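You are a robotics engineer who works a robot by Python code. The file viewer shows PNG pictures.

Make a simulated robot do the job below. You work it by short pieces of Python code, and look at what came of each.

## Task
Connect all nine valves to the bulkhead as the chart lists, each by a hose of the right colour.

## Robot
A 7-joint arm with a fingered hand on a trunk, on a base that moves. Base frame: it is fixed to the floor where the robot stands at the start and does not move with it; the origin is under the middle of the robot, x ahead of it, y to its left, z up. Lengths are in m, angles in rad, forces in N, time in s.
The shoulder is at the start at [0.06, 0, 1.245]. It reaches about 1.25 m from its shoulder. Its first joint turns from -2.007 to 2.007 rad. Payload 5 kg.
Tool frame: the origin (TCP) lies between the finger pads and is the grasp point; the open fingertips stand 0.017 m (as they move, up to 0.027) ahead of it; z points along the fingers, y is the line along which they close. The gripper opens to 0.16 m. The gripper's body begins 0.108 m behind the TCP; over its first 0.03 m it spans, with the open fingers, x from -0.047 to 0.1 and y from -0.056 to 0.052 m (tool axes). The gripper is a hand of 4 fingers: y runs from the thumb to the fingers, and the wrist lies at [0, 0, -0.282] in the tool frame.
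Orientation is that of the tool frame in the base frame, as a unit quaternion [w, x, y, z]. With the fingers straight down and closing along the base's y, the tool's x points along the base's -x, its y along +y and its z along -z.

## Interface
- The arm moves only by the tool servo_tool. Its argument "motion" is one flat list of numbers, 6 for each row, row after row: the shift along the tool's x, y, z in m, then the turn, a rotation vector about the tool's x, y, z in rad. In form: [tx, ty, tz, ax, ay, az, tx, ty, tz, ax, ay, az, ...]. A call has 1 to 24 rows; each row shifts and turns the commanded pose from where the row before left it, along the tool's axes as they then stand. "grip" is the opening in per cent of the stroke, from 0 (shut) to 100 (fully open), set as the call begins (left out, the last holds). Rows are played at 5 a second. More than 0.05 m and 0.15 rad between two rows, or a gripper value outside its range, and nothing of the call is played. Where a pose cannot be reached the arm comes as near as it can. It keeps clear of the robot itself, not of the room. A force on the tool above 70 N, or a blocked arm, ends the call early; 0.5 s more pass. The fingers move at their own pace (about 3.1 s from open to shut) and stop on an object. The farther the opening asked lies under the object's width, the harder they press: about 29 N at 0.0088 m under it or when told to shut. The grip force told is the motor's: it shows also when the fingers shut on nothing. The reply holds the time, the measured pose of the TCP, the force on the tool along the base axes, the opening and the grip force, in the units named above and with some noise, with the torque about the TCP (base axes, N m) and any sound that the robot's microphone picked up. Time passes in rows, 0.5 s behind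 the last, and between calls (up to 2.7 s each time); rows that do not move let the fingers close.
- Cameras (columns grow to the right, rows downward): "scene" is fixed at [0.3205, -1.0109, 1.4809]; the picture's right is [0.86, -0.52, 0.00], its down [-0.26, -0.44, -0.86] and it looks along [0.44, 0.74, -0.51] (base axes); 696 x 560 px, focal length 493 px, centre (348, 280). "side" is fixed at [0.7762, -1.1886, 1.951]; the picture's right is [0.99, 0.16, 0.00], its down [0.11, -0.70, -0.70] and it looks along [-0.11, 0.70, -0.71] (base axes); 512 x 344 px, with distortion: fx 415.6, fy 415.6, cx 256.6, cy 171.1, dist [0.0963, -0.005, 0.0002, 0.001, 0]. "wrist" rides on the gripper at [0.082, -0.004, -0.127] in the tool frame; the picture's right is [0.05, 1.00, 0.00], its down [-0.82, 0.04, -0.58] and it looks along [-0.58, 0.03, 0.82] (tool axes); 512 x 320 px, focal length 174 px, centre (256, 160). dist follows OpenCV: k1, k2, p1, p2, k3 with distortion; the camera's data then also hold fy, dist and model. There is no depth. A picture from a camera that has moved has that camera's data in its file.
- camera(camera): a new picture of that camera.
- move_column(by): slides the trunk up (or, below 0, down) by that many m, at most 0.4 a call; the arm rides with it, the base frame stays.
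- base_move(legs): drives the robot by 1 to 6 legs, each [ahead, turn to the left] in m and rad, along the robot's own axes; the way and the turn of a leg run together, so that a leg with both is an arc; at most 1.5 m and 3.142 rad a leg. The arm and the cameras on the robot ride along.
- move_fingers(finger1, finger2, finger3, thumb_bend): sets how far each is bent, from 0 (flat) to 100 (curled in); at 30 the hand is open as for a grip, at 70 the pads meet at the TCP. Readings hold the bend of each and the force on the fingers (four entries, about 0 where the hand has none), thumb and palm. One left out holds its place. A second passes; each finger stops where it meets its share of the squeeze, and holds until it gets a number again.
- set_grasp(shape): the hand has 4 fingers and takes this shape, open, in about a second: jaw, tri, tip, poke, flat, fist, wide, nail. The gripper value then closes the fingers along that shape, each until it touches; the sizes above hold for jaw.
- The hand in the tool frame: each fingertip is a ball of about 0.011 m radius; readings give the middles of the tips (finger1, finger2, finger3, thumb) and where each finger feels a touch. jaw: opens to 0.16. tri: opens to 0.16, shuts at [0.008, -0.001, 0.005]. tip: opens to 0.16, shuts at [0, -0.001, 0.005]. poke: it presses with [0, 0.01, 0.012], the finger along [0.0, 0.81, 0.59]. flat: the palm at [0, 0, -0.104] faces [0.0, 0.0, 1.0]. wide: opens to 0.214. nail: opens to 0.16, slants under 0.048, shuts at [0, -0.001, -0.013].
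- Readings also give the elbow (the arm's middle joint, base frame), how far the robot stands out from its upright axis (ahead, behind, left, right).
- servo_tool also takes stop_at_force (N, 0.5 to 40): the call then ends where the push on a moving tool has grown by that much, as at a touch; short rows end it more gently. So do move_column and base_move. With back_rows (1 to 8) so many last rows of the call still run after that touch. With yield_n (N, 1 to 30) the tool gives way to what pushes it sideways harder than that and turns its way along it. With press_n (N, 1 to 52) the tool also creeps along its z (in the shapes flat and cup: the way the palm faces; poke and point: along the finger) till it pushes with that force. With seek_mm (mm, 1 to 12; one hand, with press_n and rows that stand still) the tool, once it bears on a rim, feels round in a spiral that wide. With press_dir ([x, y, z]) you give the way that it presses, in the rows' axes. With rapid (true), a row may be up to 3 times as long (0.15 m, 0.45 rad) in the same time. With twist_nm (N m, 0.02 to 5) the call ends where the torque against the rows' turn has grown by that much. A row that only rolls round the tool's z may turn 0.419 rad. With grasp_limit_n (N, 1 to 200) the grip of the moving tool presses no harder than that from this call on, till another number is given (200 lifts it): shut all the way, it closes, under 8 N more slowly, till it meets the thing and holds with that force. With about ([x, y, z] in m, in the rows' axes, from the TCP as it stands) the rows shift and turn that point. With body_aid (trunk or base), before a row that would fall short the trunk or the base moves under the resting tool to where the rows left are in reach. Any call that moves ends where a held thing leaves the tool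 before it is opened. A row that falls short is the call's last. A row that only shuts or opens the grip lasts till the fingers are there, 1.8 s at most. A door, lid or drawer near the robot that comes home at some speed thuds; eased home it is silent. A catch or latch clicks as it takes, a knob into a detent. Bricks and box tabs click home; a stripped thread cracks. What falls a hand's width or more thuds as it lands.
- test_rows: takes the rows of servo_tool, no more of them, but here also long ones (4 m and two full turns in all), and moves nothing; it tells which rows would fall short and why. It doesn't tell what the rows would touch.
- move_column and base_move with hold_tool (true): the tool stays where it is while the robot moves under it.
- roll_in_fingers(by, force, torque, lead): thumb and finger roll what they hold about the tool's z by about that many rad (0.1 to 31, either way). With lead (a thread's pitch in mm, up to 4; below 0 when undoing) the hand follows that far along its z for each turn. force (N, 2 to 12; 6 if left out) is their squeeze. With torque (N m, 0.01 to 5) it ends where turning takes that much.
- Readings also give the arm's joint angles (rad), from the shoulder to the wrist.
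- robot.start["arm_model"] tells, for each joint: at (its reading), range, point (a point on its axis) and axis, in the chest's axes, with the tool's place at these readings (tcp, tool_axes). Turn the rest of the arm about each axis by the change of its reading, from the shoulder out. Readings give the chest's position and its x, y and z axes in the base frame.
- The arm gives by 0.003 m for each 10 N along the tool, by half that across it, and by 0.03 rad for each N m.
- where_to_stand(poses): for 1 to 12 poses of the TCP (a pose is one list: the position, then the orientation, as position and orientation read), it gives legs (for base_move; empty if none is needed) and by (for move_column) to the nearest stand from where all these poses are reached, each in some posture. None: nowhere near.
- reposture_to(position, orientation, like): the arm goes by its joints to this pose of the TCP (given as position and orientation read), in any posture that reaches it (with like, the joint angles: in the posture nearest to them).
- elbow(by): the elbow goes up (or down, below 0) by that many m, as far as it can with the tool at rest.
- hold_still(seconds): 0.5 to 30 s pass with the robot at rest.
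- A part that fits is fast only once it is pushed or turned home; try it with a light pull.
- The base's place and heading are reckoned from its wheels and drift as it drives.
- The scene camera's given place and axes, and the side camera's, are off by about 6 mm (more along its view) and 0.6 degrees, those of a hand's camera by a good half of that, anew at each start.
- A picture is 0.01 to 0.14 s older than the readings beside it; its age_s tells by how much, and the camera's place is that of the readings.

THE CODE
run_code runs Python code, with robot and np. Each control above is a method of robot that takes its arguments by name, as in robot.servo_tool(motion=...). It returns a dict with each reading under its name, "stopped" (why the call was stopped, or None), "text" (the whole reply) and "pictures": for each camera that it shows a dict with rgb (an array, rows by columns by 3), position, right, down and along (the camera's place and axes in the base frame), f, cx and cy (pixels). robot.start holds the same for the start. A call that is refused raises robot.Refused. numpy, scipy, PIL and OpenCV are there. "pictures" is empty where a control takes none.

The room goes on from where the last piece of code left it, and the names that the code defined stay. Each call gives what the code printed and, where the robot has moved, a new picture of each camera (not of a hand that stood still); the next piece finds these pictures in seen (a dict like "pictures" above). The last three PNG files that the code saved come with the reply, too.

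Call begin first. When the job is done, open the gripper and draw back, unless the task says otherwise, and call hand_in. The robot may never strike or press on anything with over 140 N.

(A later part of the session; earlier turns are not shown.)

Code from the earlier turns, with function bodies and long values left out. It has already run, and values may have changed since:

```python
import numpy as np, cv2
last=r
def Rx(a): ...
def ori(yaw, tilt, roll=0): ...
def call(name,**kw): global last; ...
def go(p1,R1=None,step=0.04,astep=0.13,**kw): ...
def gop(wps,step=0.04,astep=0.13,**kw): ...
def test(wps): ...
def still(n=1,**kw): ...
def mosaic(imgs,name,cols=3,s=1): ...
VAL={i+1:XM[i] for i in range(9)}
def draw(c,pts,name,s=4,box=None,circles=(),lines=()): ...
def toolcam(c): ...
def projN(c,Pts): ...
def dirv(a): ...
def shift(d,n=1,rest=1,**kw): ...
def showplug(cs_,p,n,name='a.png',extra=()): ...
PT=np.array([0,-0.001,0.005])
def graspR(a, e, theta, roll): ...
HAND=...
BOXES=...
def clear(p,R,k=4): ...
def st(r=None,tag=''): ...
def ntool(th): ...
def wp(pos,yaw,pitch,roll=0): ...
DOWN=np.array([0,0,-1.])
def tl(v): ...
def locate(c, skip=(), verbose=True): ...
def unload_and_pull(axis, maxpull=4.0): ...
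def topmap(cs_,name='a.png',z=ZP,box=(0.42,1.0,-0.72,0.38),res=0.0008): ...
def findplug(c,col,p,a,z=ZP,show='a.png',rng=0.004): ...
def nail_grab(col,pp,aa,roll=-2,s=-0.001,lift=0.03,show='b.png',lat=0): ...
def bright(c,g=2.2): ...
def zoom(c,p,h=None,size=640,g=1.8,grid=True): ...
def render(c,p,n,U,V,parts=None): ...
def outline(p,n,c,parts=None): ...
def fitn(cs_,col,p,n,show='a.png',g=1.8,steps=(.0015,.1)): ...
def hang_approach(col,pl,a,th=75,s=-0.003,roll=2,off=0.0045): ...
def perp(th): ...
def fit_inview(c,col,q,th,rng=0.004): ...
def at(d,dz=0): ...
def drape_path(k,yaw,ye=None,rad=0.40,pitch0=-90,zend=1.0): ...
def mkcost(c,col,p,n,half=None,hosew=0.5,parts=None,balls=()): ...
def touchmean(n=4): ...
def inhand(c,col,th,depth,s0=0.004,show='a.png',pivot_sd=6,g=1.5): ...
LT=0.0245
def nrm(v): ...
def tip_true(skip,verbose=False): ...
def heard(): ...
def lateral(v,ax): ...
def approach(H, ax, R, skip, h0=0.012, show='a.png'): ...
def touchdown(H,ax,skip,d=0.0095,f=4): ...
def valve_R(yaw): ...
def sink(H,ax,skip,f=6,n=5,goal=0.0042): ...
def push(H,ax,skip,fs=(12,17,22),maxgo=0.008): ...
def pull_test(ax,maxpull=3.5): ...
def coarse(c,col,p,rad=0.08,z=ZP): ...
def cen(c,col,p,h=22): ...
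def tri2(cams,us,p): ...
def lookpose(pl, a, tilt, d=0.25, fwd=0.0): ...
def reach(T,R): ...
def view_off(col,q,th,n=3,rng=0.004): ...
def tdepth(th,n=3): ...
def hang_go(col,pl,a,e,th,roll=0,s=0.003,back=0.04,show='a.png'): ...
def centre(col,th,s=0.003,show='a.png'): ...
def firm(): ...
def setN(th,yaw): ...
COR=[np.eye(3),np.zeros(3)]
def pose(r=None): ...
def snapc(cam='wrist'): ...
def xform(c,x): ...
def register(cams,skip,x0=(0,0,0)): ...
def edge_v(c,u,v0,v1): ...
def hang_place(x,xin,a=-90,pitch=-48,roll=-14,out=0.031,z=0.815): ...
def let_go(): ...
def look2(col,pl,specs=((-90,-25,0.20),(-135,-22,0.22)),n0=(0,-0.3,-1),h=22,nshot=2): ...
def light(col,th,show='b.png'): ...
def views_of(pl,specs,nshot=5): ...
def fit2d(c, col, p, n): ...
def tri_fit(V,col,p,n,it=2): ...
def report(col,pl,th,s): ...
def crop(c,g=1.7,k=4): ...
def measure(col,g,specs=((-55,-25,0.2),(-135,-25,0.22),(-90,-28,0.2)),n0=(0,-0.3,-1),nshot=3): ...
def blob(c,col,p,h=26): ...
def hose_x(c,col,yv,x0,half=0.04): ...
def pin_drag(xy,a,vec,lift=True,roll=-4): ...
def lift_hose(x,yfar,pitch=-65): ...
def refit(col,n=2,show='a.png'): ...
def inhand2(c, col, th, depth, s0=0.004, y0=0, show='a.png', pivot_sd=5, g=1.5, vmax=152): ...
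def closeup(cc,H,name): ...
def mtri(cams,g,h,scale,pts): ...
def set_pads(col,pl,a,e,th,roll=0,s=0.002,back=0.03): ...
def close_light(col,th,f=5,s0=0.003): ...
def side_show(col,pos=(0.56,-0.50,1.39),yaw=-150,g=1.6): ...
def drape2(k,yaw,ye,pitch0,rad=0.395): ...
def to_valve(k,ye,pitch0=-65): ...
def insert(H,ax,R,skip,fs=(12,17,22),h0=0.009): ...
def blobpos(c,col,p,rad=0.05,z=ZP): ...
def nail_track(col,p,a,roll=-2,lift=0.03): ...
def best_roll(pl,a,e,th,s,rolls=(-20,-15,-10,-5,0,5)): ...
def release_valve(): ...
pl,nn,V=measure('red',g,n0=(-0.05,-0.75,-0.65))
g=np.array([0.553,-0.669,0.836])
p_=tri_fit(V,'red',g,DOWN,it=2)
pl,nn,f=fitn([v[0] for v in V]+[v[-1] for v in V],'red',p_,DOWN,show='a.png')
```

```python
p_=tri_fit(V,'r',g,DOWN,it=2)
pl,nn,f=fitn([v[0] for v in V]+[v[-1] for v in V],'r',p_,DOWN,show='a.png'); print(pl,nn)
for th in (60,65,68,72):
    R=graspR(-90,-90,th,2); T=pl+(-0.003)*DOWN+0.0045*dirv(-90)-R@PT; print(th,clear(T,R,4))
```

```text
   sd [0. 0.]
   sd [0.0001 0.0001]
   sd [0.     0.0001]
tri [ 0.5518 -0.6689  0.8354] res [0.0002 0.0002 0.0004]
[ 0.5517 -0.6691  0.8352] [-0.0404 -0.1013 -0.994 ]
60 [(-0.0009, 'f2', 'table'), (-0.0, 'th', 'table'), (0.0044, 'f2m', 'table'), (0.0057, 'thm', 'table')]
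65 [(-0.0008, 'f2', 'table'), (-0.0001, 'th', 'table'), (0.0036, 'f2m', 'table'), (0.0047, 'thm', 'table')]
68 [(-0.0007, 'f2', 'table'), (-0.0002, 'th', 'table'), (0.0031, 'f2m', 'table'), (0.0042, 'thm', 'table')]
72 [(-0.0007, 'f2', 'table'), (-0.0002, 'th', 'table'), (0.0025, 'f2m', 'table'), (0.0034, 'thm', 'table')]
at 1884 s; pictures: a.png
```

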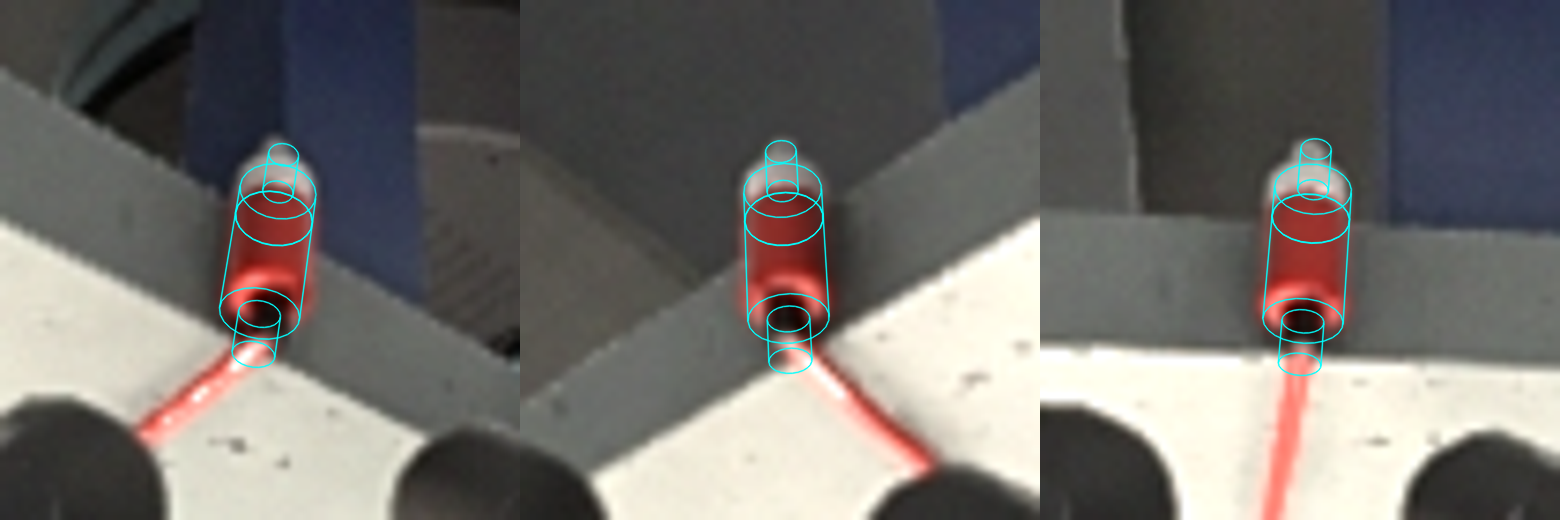

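```python
pl=np.array([0.5518,-0.669,0.835]); TH=68
T,R=hang_approach('r',pl,-90,th=TH)
still(4,press_n=2,press_dir=tl(np.array([0,1.,0]))); still(2); st()
c,qq=report('r',pl,TH,0.003)
showplug([bright(toolcam(c),2.0)],qq,ntool(TH),'a.png')
```

```text
clear [(-0.0008, 'f2', 'table'), (-0.0002, 'th', 'table'), (0.0031, 'f2m', 'table'), (0.0041, 'thm', 'table')]
STOPPED stopped in row 3: the force on the tool changed by as much as was asked; the commanded pose now lies on the row's line, as far along as the tool got
 p [0.5558, -0.6756, 0.8423] F [0.13, -0.14, 0.11] w 0.0287 bend [2.0, 63.0, 2.0, 63.0] ff [0.0, 0.2, 0.0, 0.1, 0.1] elb [0.1323, -0.6661, 1.2518] J [ 1.54  1.53  1.23  1.48  2.04 -1.32 -0.25] 
 p [0.556, -0.6747, 0.8423] F [0.45, -2.58, 0.03] w 0.028 bend [2.0, 63.0, 2.0, 63.0] ff [0.1, 3.0, 0.1, 0.0, 0.0] elb [0.1296, -0.6673, 1.253] J [ 1.54  1.53  1.23  1.48  2.04 -1.32 -0.25] 
  predicted axial -0.0010 lat -0.0005 depth 0.0069 | seen-minus-predicted axial -0.0015 lat 0.0001 yaw 0.9 w 0.028 [0.1, 3.0, 0.1, 0.0, 0.0, 0.1] [None, [-0.0064, 0.0223, 0.0181], None, None]
at 1891 s; pictures: scene, wrist, side, a.png
```

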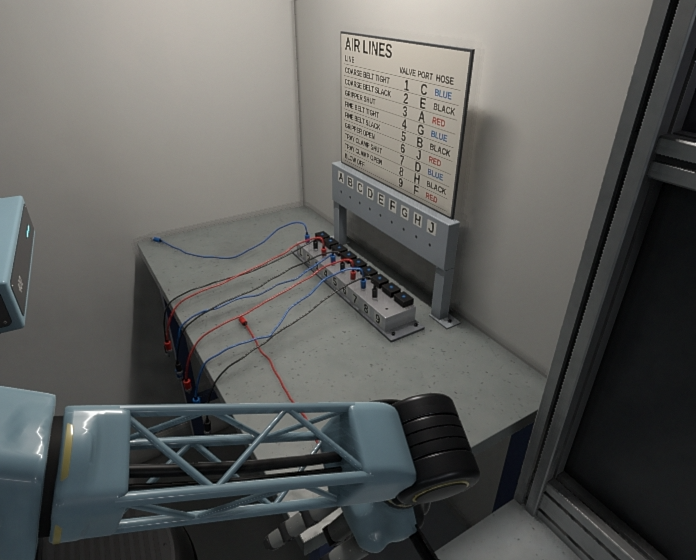

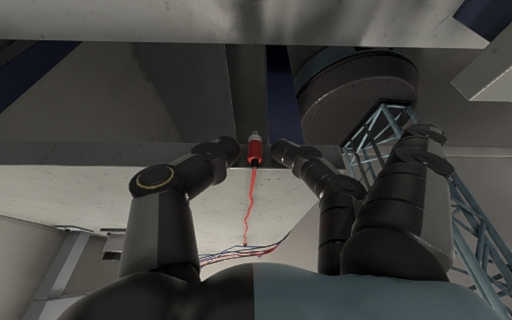

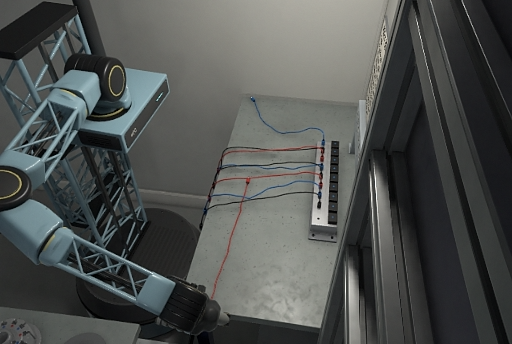

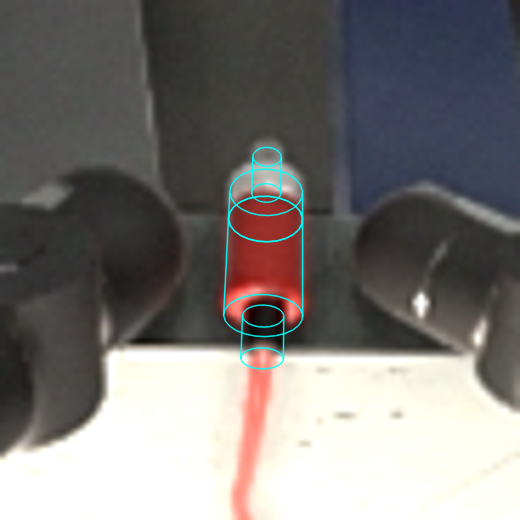

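```python
shift([0,0,0.001],rest=0)
still(4,press_n=3,press_dir=tl(np.array([0,1.,0])))
still(4,grip=0,grasp_limit_n=5,press_n=3,press_dir=tl(np.array([0,1.,0]))); call('move_fingers',finger1=0,finger3=0); st(); print(last['touch'],last['fingertips'])
c=snapc(); mosaic([crop(c)],'a.png',cols=1)
```

```text
p [0.5536, -0.6742, 0.8434] F [0.16, -2.68, 0.4] w 0.1197 bend [11.0, 69.0, 8.0, 68.0] ff [0.0, 4.4, 0.1, 0.0, 7.2] elb [0.131, -0.6653, 1.2527] J [ 1.54  1.53  1.23  1.48  2.04 -1.32 -0.25] 
[None, [-0.0023, 0.0047, 0.0074], None, [-0.0034, -0.0117, 0.0102]] [[0.03, 0.1135, -0.0051], [-0.0005, 0.0131, 0.0067], [-0.0299, 0.1173, -0.008], [0.0, -0.0175, 0.0049]]
at 1895 s; pictures: scene, wrist, side, a.png
```

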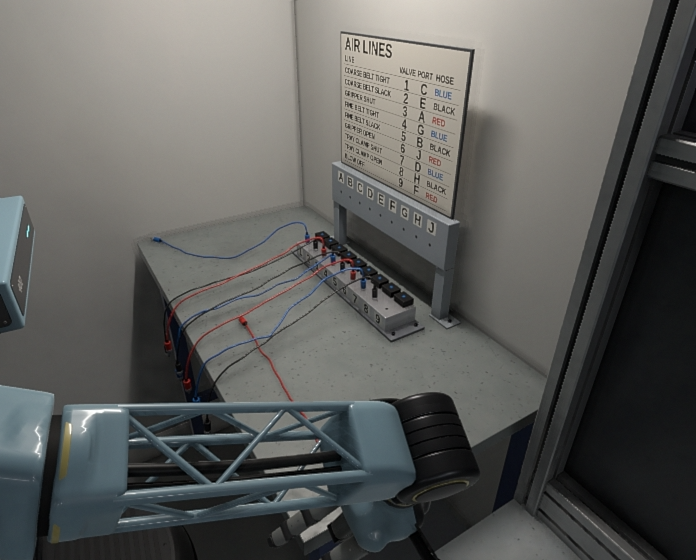

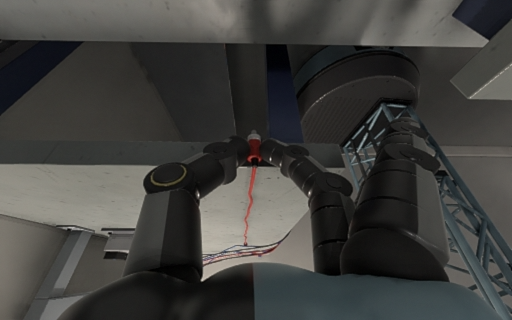

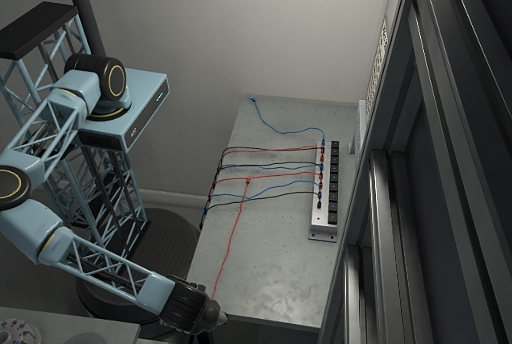

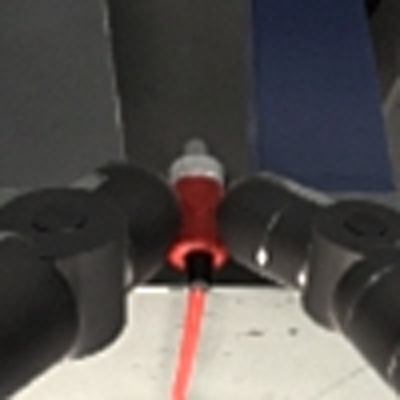

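```python
shift([0,-0.010,0],n=4,rest=2); st(); d=tdepth(TH); print('depth',d,last['touch'])
c=snapc()
if d is not None: q,n_=inhand(c,'r',TH,d,s0=0.003,show='b.png',g=2); print(q,n_)
```

```text
p [0.5533, -0.6839, 0.8419] F [-0.29, -0.2, 0.22] w 0.119 bend [11.0, 69.0, 9.0, 68.0] ff [0.0, 3.8, 0.0, 0.1, 4.0] elb [0.1339, -0.667, 1.253] J [ 1.54  1.54  1.23  1.45  2.04 -1.33 -0.27] 
depth 0.003514246039863115 [None, [-0.002, 0.0039, 0.0067], None, [-0.002, -0.007, 0.0054]]
in hand s -0.0009 y -0.0022 yaw 0.3 theta 61.2 -208.8
[-0.0035 -0.0022  0.0051] [0.4812 0.0048 0.8766]
at 1898 s; pictures: scene, wrist, side, b.png
```

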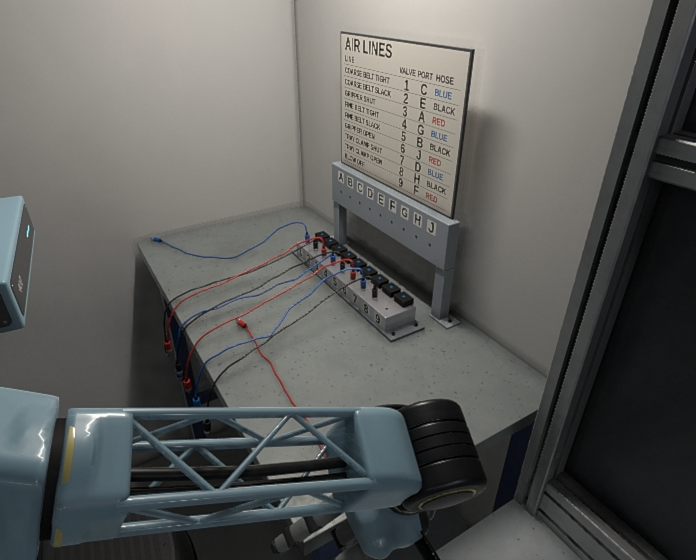

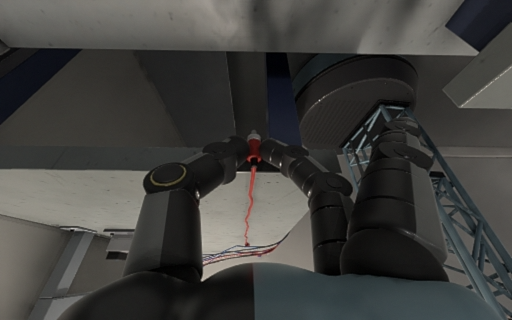

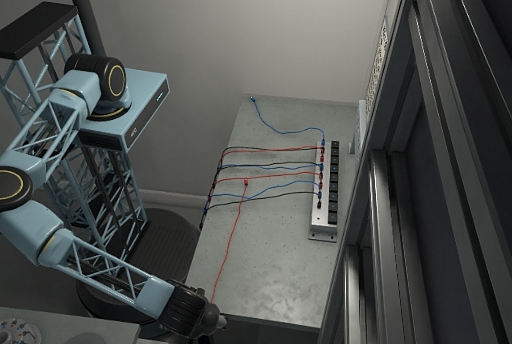

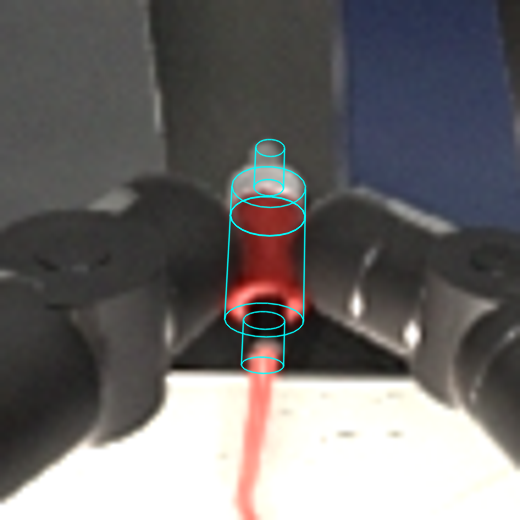

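```python
call('move_fingers',finger2=64,thumb_bend=64); st()
shift([0,0.0045,0.002],n=2,rest=1,stop_at_force=2); st()
c=snapc(); pl2=c['tcp']+c['Rt']@(PT+0.003*ntool(TH))
c,qq=report('r',pl2,TH,0.003)
showplug([bright(toolcam(c),2.0)],qq,ntool(TH),'a.png')
```

```text
p [0.5533, -0.6839, 0.842] F [0.09, 0.03, -0.1] w 0.1294 bend [7.0, 66.0, 2.0, 64.0] ff [0.0, 0.1, 0.0, 0.0, 0.1] elb [0.1339, -0.667, 1.253] J [ 1.54  1.54  1.23  1.45  2.04 -1.33 -0.27] 
 p [0.5546, -0.6783, 0.845] F [-0.1, 0.0, 0.4] w 0.1294 bend [8.0, 64.0, 0.0, 64.0] ff [0.0, 0.0, 0.0, 0.0, 0.1] elb [0.1322, -0.6674, 1.2539] J [ 1.54  1.53  1.23  1.47  2.04 -1.32 -0.26] 
  predicted axial -0.0000 lat -0.0000 depth -0.0000 | seen-minus-predicted axial 0.0012 lat -0.0009 yaw 0.4 w 0.1294 [0.0, 0.0, 0.0, 0.0, 0.1, 0.0] None
at 1900 s; pictures: scene, wrist, side, a.png
```

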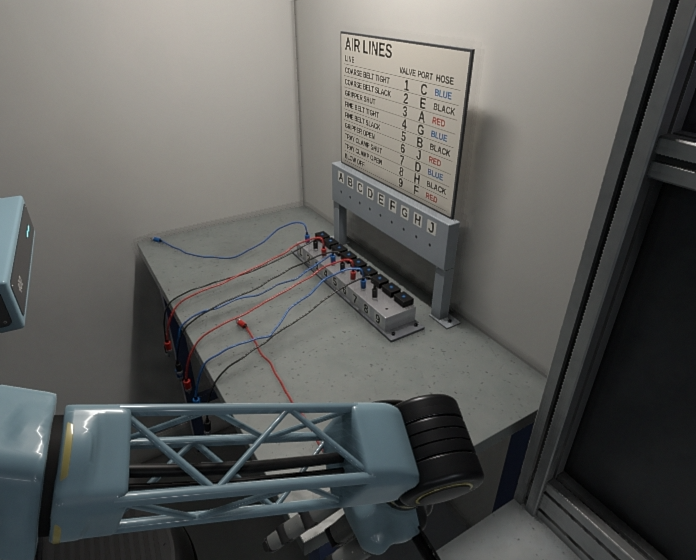

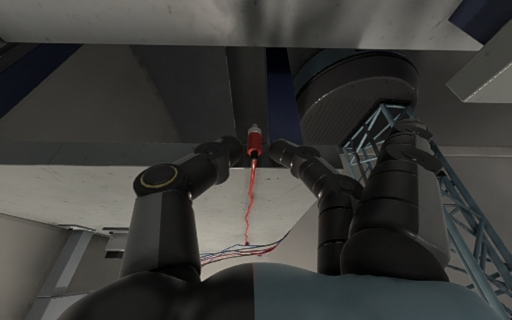

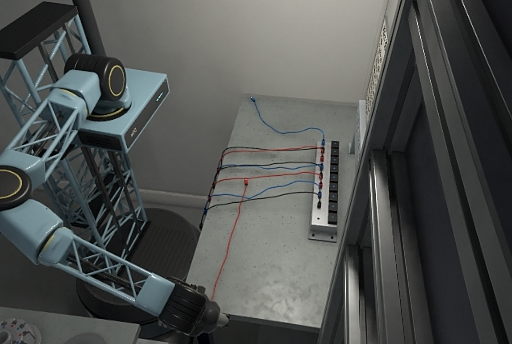

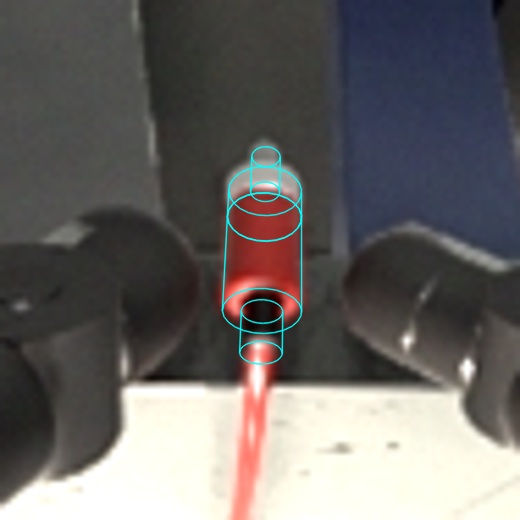

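```python
shift([0,0,-0.001],rest=0)
d,Q,N=close_light('r',TH,5); print(d,Q,N,last['touch'])
```

```text
p [0.5546, -0.6785, 0.8447] F [-0.06, -0.07, 0.1] w 0.1208 bend [9.0, 68.0, 4.0, 67.0] ff [0.0, 4.8, 0.0, 0.1, 4.9] elb [0.1303, -0.6652, 1.2547] J [ 1.54  1.53  1.23  1.47  2.04 -1.32 -0.26] 
depth 0.0008007259173371244
in hand s 0.0040 y -0.0008 yaw 3.1 theta 63.2 -207.0
0.0008007259173371244 [ 0.0011 -0.0008  0.0081] [0.4506 0.0535 0.8911] [None, [-0.0004, 0.0063, 0.0056], None, [0.0001, -0.0062, 0.0041]]
at 1904 s; pictures: scene, wrist, side, b.png
```

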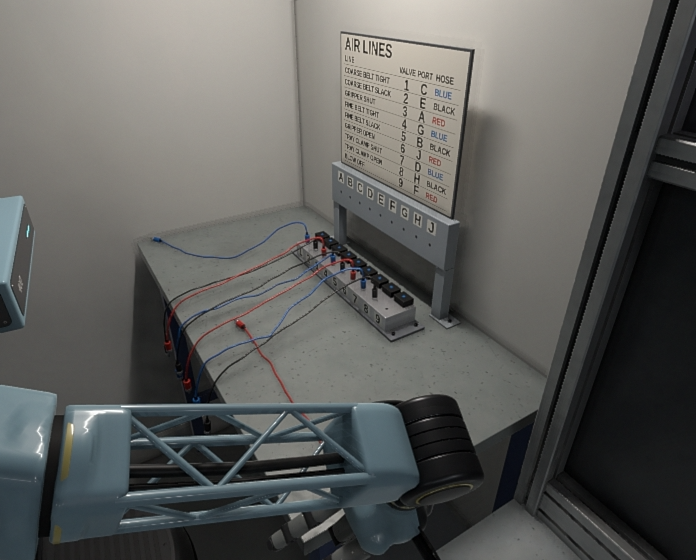

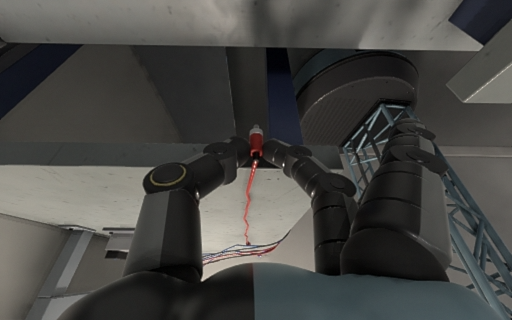

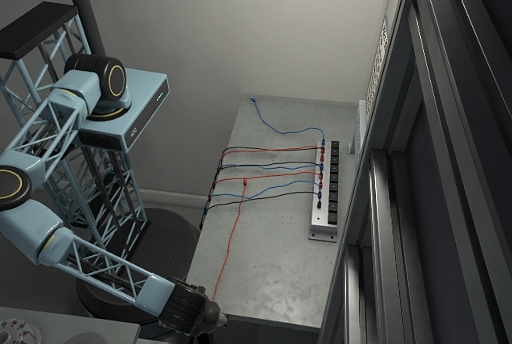

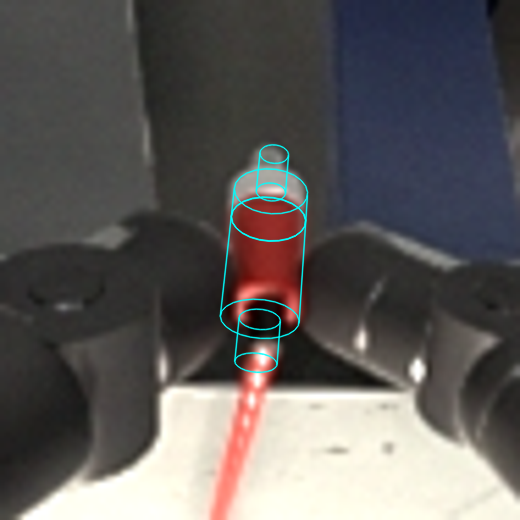

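```python
shift([0,-0.012,0.03],n=4,rest=1); still(3,grip=0,grasp_limit_n=12); firm()
TH=65
W=[wp((0.565,-0.74,0.91),-90,-80),wp((0.59,-0.83,0.95),-90,-68),wp((0.60,-0.845,1.0),-90,-65)]
print(test(W).split('\n')[0],[clear(*w,1) for w in W]); gop(W,step=0.015); still(2); st()
print(tdepth(TH))
```

```text
firm p [0.5558, -0.6906, 0.8742] F [0.12, 0.09, -0.34] w 0.1312 bend [0.0, 69.0, 1.0, 68.0] ff [0.1, 26.6, 0.1, 0.0, 26.6] elb [0.1325, -0.6659, 1.2701] J [ 1.54  1.5   1.25  1.45  2.07 -1.36 -0.27] 
every row is in reach [[(0.0874, 'th', 'table')], [(0.1416, 'f1', 'bench')], [(0.1618, 'thp', 'post')]]
 p [0.6029, -0.8419, 1.0085] F [-0.31, 0.16, -0.43] w 0.1311 bend [0.0, 69.0, 1.0, 68.0] ff [0.1, 26.5, 0.0, 0.0, 26.6] elb [0.1909, -0.6477, 1.3624] J [ 1.42  1.31  1.25  1.23  1.93 -1.37 -0.35] 
0.0001310667276355834
at 1915 s; pictures: scene, wrist, side
```

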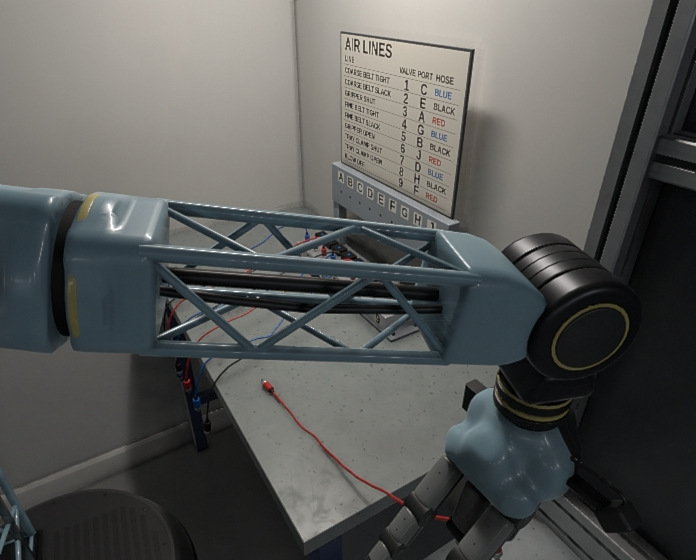

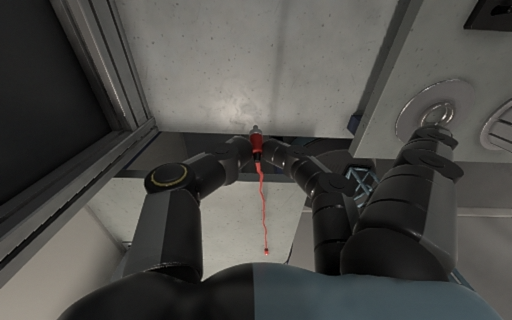

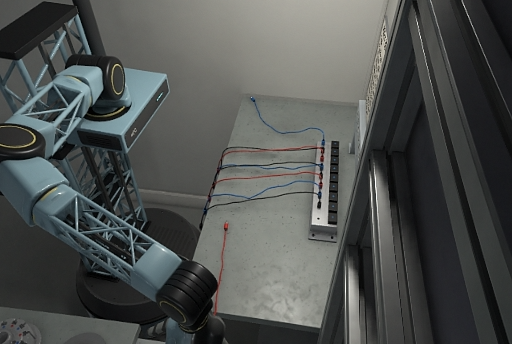

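```python
W=[wp((0.585,-0.78,1.13),-90,-65),wp((0.565,-0.66,1.29),-90,-65),wp((0.55,-0.54,1.39),-90,-65),wp((0.545,-0.49,1.44),-90,-65)]
print(test(W).split('\n')[0]); gop(W,step=0.02); still(3); st()
q,n_=refit('r')
```

```text
every row is in reach
 p [0.5469, -0.4818, 1.4463] F [0.16, -0.35, -0.41] w 0.1311 bend [0.0, 69.0, 1.0, 68.0] ff [0.0, 26.5, 0.0, 0.0, 26.6] elb [0.0901, -0.478, 1.6478] J [ 1.7   0.7   1.84  1.66  2.47 -1.67  0.05] 
in hand s 0.0036 y -0.0013 yaw 1.8 theta 69.0 -131.6
in hand s 0.0035 y -0.0013 yaw 1.8 theta 69.0 -131.0
depth -0.0003389859555590112 [ 0.0016 -0.0013  0.0074] [0.3575 0.0321 0.9334]
at 1925 s; pictures: scene, wrist, side, a.png
```

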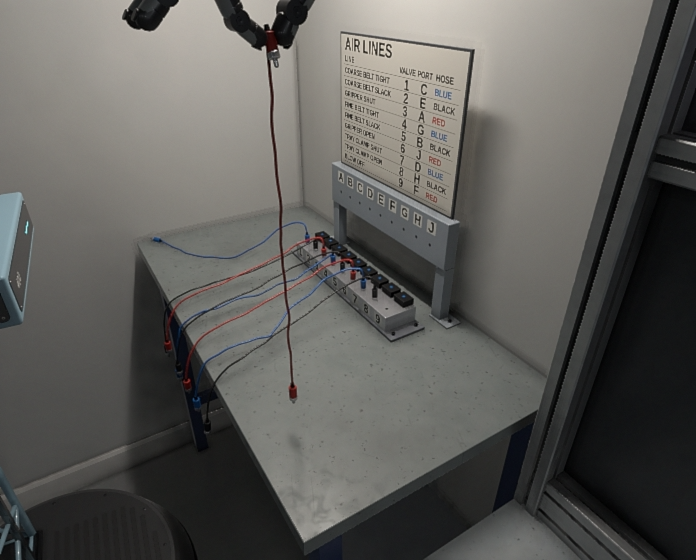

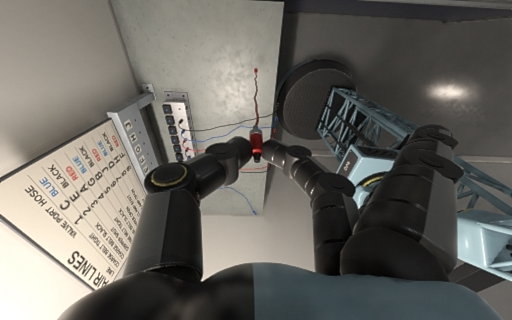

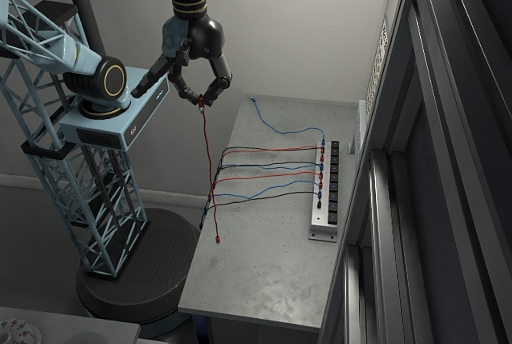

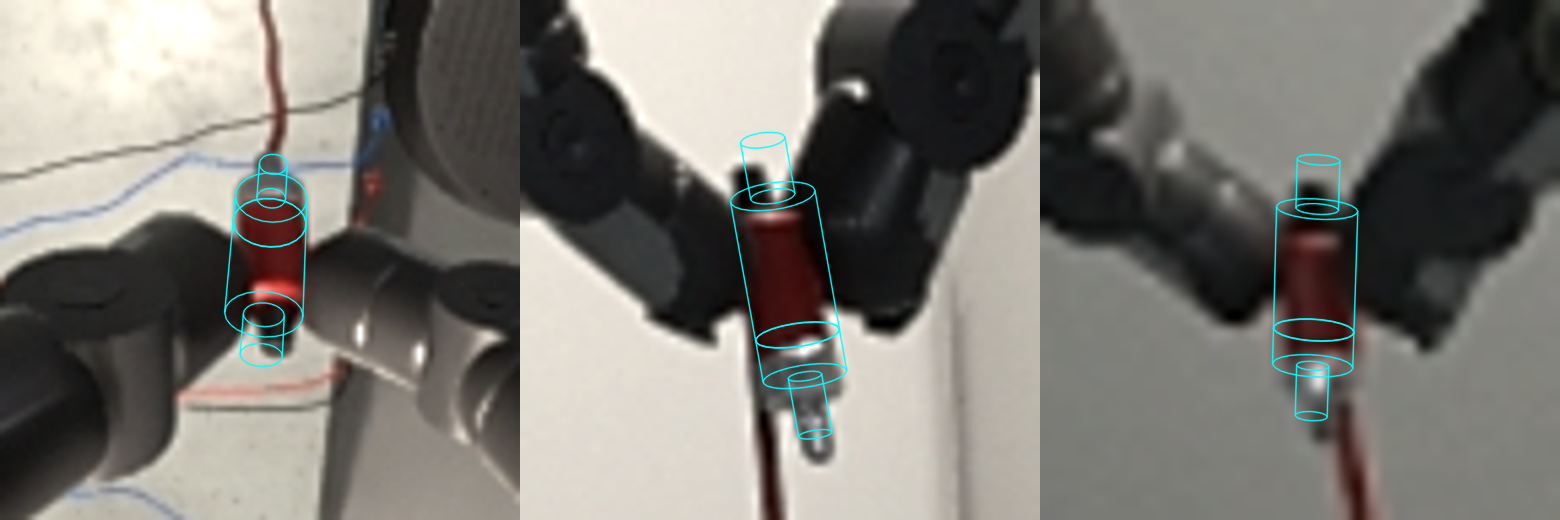

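```python
Q=np.array([0.0016,-0.0011,0.008]); N=setN(65,1.0); TH=65
yaw=-97
ok=to_valve(9,-0.39,pitch0=-65); print(ok)
Rv=valve_R(yaw); H=VAL[9]; skip=tuple(range(9))
T=H-DOWN*0.012-Rv@(Q+LT*N); print(clear(T,Rv,3),clear(T+DOWN*0.021,Rv,3)); go(T,Rv,step=0.01); still(2)
q,nn=refit('r',show='c.png')
cc=snapc()
u=projN(cc,cc['tcp']+cc['Rt']@(Q+0.012*N)).astype(int)
box=(u[0]-35,u[1]-35,u[0]+35,u[1]+30)
draw(bright(cc,1.3),[],'a.png',10,box,lines=outline(cc['tcp']+cc['Rt']@Q,cc['Rt']@N,cc))
draw(bright(cc,1.3),[],'b.png',10,box,lines=outline(cc['tcp']+cc['Rt']@q,cc['Rt']@nn,cc))
print(Q,N)
```

```text
every row is in reach [(0.0538, 'thp', 'bulk')]
 p [0.8381, -0.316, 0.9714] F [-0.37, -0.36, -0.24] w 0.1311 bend [0.0, 69.0, 1.0, 68.0] ff [0.0, 25.8, 0.0, 0.0, 26.1] elb [0.3878, -0.5865, 1.278] J [ 1.    1.51  1.45  1.52  2.04 -1.23  0.44] 
True
[(0.0124, 'th', 'coil'), (0.0223, 'thm', 'coil'), (0.0276, 'f2', 'block')] [(-0.008, 'th', 'coil'), (0.0013, 'thm', 'coil'), (0.0068, 'f2', 'block')]
in hand s 0.0033 y -0.0011 yaw 0.5 theta 68.0 -125.5
in hand s 0.0033 y -0.0011 yaw -1.5 theta 68.0 -127.4
depth -0.00039192337126853254 [ 0.0016 -0.0011  0.0071] [ 0.3743 -0.0085  0.9273]
[ 0.0016 -0.0011  0.008 ] [0.4226 0.0175 0.9062]
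at 1944 s; pictures: scene, wrist, side, c.png, a.png, b.png
```

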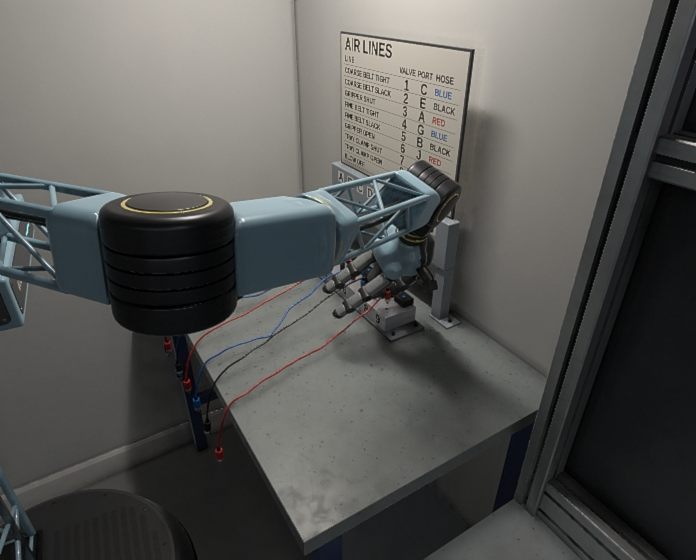

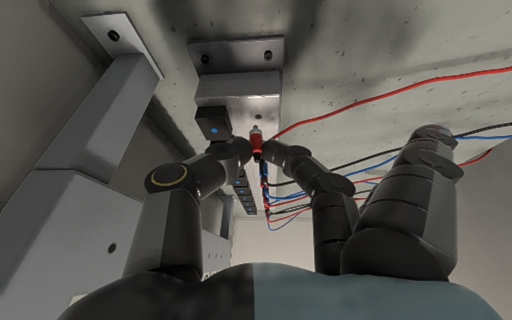

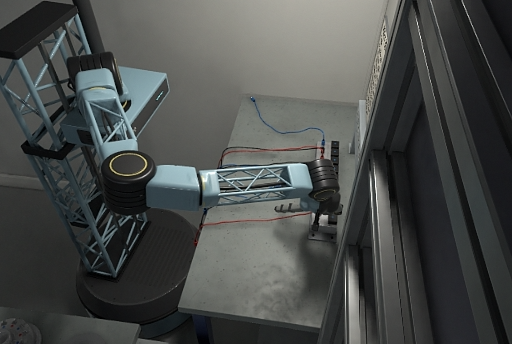

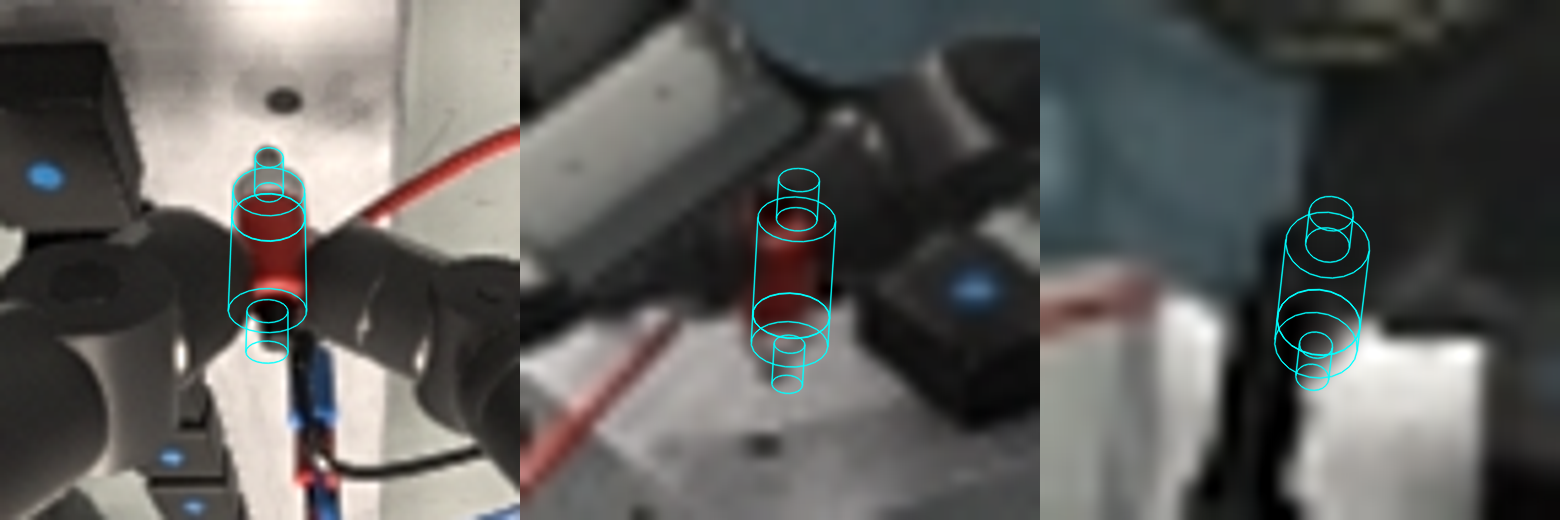

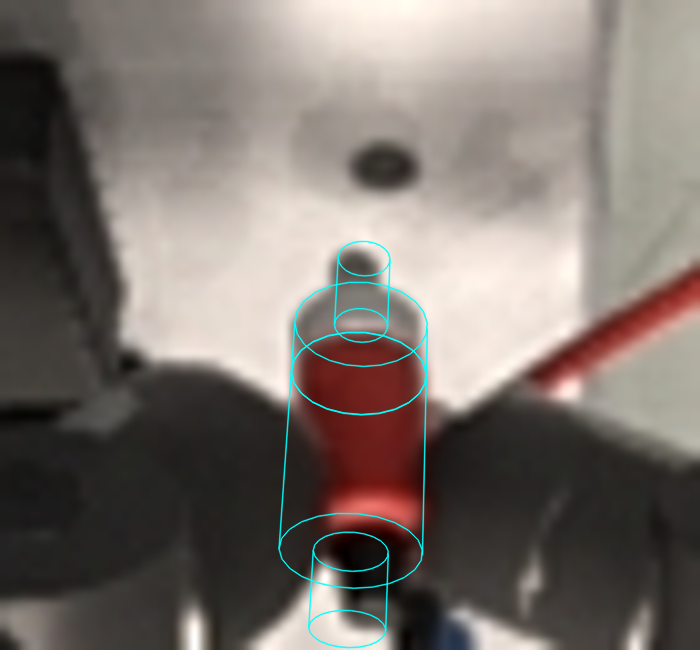

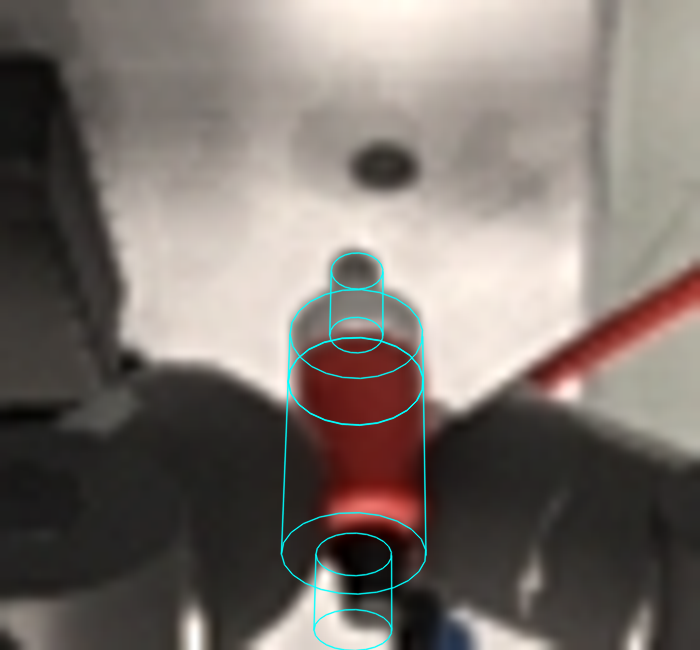

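```python
Q=np.array([0.0016,-0.0006,0.0077]); N=setN(67,-2.5); Rv=valve_R(yaw)
res=insert(H,DOWN,Rv,skip,fs=(12,17,22)); print(res)
```

```text
locate err [-0.0007  0.0011  0.0013  0.0016  0.      0.0044] [(12, 0.3), (17, 0.1), (21, 0.1), (22, 0.2), (23, 0.1), (26, 0.1)]
  gap 0.0095 lateral [-0.0001  0.0018  0.    ]
  gap 0.0054 lateral [-0.0001  0.0001  0.    ]
  gap 0.0029 lateral [ 0.0002 -0.0002  0.    ]
STOPPED stopped in row 6: the force on the tool changed by as much as was asked; the commanded pose now lies on the row's line, as far along as the tool got
  depth 0.0001 lateral [-0.0002 -0.0011  0.    ] F [-1.17, -0.48, -0.59]
  depth 0.0013 lat [ 0.0001 -0.0002  0.    ] F [-1.63 -0.4   5.29] ff 28.3 False
  depth 0.0014 lat [-0.0003 -0.0002  0.    ] F [-0.49 -0.54  4.35] ff 27.6 False
  depth 0.0015 lat [-0.0003 -0.0001  0.    ] F [-0.64 -0.85  4.45] ff 27.6 False
NOT ENTERED
False
at 1956 s; pictures: scene, wrist, side, a.png, b.png
```

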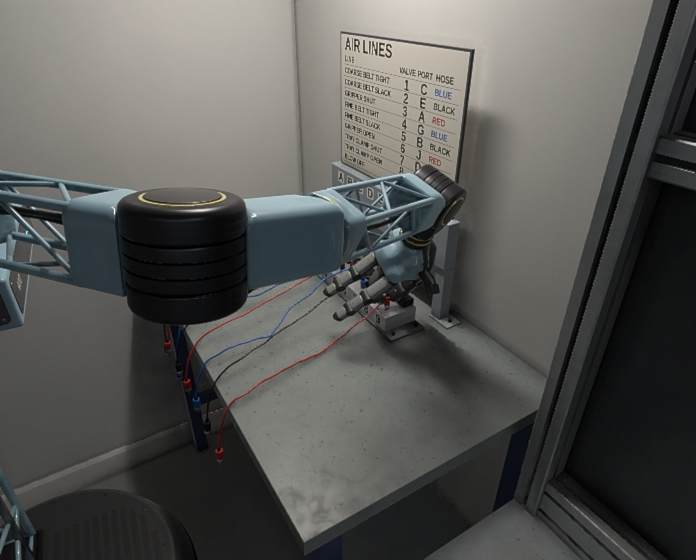

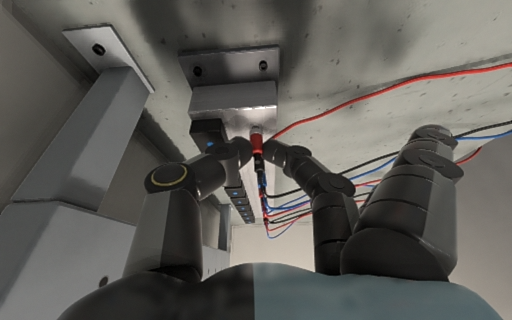

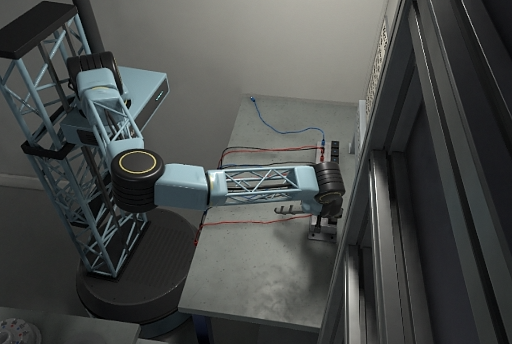

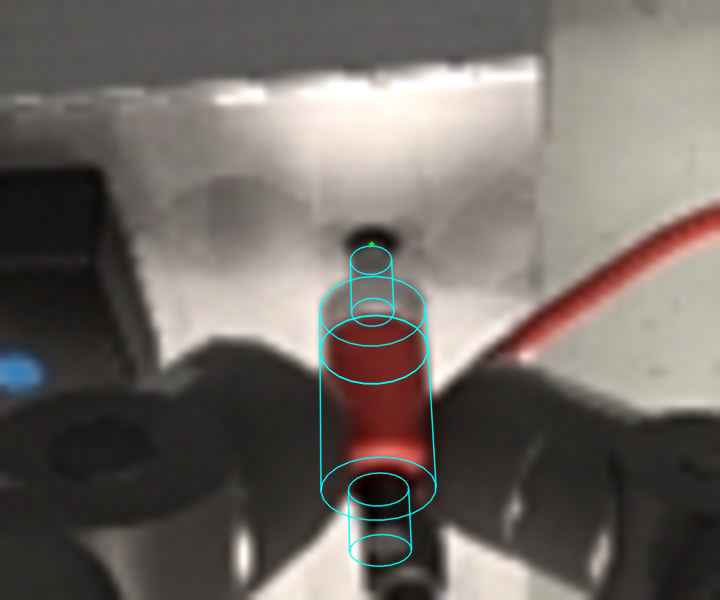

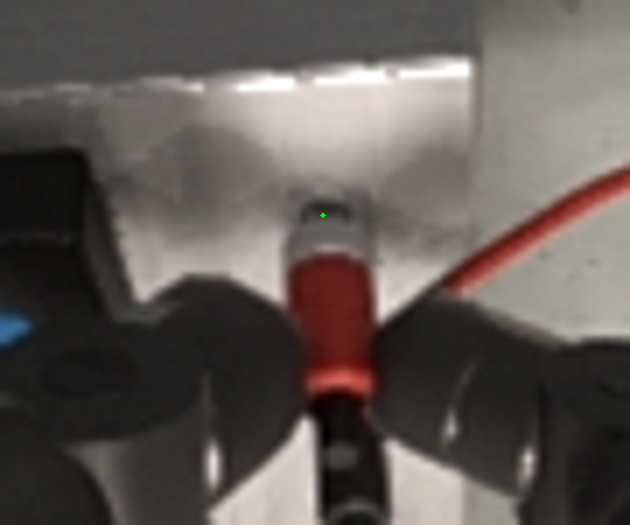

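```python
k=snapc('scene'); u=projN(k,H).astype(int); draw(bright(k,1.8),[H],'a.png',12,(u[0]-25,u[1]-30,u[0]+25,u[1]+15))
ok=push(H,DOWN,skip,fs=(10,15,20)); tp,cc=tip_true(skip); print(ok,'depth',(tp-H)@DOWN,lateral(tp-H,DOWN),last.get('touch')); closeup(cc,H,'c.png')
if ok: pull_test(DOWN)
```

```text
push 10 gone 0.0010 [-2.4, 0.1, 9.7] ff 29.3 28.6  
  push 15 gone 0.0046 [-0.9, 0.0, 9.3] ff 29.4 30.0 SNAP 
True depth 0.006174159444428451 [-0.0006 -0.0031  0.    ] [None, [0.0002, 0.0074, 0.0045], None, [-0.0007, -0.0052, 0.003]]
  pull (push N, back m): [(2.2, 0.0003), (-1.7, 0.0006), (-5.1, 0.0002)] HELD
at 1962 s; pictures: scene, wrist, side, a.png, c.png
```

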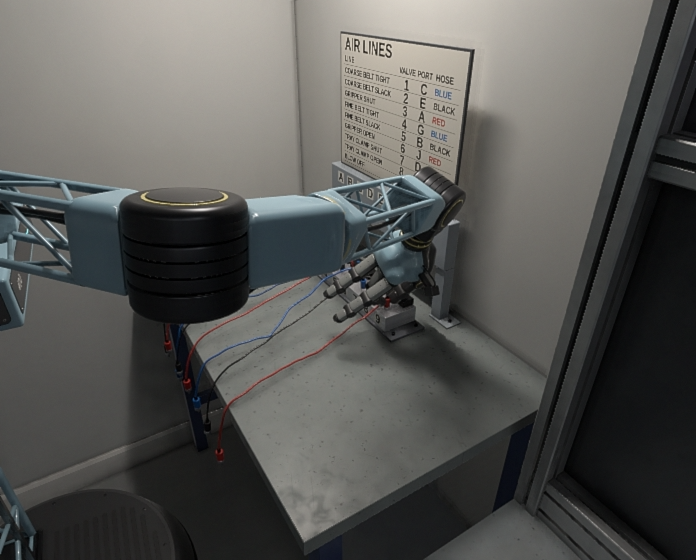

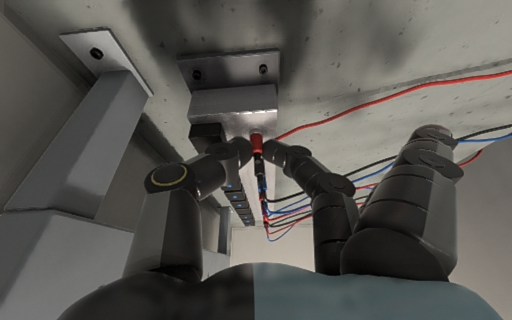

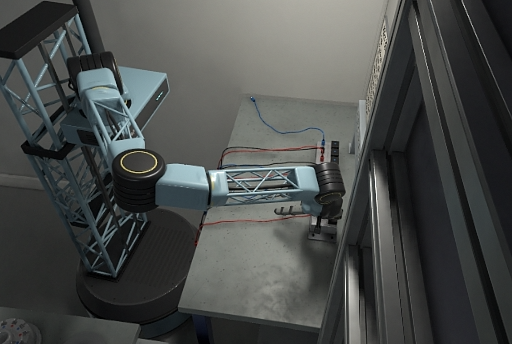

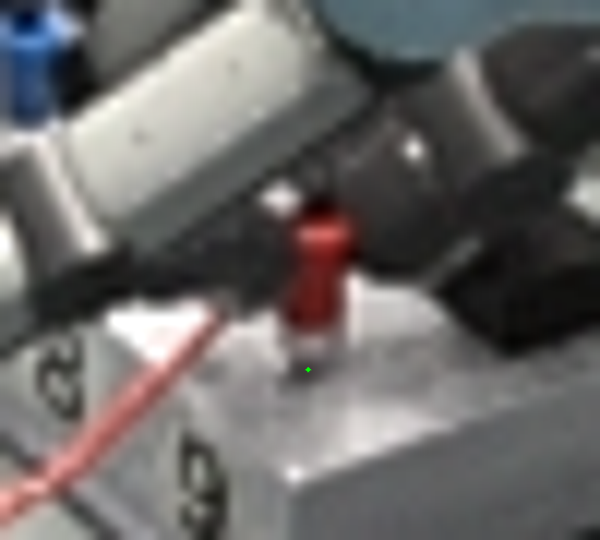

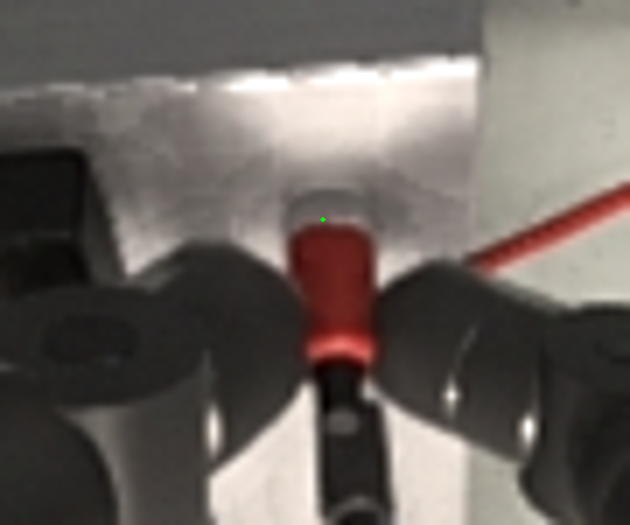

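```python
release_valve()
go(np.array([0.66,-0.50,1.10]),ori(-90,5)); call('set_grasp',shape='tip'); still(4,grip=17); st()
print(HAND); print(BOXES)
print(COR)
```

```text
open [0.0, 0.0, 0.0, 0.0, 0.0, 0.0] [1.3, -0.2, 0.1] None False
 p [0.7718, -0.4124, 1.0549] F [-0.5, 0.2, -0.1] w 0.1349 bend [0.0, 62.0, 0.0, 67.0] ff [0.0, 0.0, 0.0, 0.1, 0.0] elb [0.3165, -0.6177, 1.3362] J [ 1.16  1.4   1.5   1.55  2.13 -1.39  0.38] 
 p [0.6612, -0.4936, 1.1013] F [-0.14, -0.12, 0.01] w 0.0275 bend [3.0, 64.0, 2.0, 63.0] ff [0.0, 0.1, 0.0, 0.1, 0.0] elb [0.2259, -0.61, 1.4594] J [ 1.34  1.13  1.48  1.88  1.89 -1.4   0.41] 
{'f1': ((0.03, 0.125, -0.015), 0.011), 'f3': ((-0.03, 0.125, -0.015), 0.011), 'f3d': ((-0.03, 0.107, -0.036), 0.012), 'f3p': ((-0.03, 0.08, -0.066), 0.014), 'f1d': ((0.03, 0.107, -0.036), 0.012), 'f1p': ((0.03, 0.08, -0.066), 0.014), 'f2': ((0, 0.025, 0.006), 0.011), 'f2m': ((0, 0.033, -0.005), 0.011), 'f2d': ((0, 0.041, -0.016), 0.013), 'f2p': ((0, 0.053, -0.055), 0.015), 'th': ((0, -0.027, 0.004), 0.013), 'thm': ((0, -0.033, -0.007), 0.013), 'thd': ((0, -0.038, -0.019), 0.014), 'thp': ((0, -0.06, -0.052), 0.019), 'b1': ((-0.04, -0.045, -0.118), 0.012), 'b2': ((-0.04, 0.045, -0.118), 0.012), 'b3': ((0.04, -0.045, -0.118), 0.012), 'b4': ((0.04, 0.045, -0.118), 0.012), 'cam': ((0.088, -0.004, -0.13), 0.022), 'wr': ((0, 0, -0.282), 0.06)}
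{'table': ((0.464, -0.662, 0.8), (1.02, 0.385, 0.851)), 'block': ((0.816, -0.347, 0.851), (0.9, 0.063, 0.897)), 'coil': ((0.867, -0.34, 0.897), (0.898, 0.057, 0.913)), 'bulk': ((0.9416, -0.368, 0.984), (0.975, 0.087, 1.086)), 'chart': ((0.953, -0.366, 1.08), (0.97, 0.07, 1.4)), 'wall': ((1.0, -2, 0), (1.2, 2, 3)), 'lwall': ((-1, 0.385, 0), (1.2, 1, 3)), 'post': ((0.84, -1.6, 0), (1.0, -0.695, 3)), 'bench': ((-0.5, -1.6, 0.7), (0.36, -0.695, 0.86)), 'low': ((-0.5, -1.6, 0.6), (0.84, -0.704, 0.7))}
[array([[ 1.    ,  0.0046,  0.    ],
       [-0.0046,  1.    ,  0.    ],
       [ 0.    ,  0.    ,  1.    ]]), array([-0.0012, -0.0008,  0.    ])]
at 1974 s; pictures: scene, wrist, side
```

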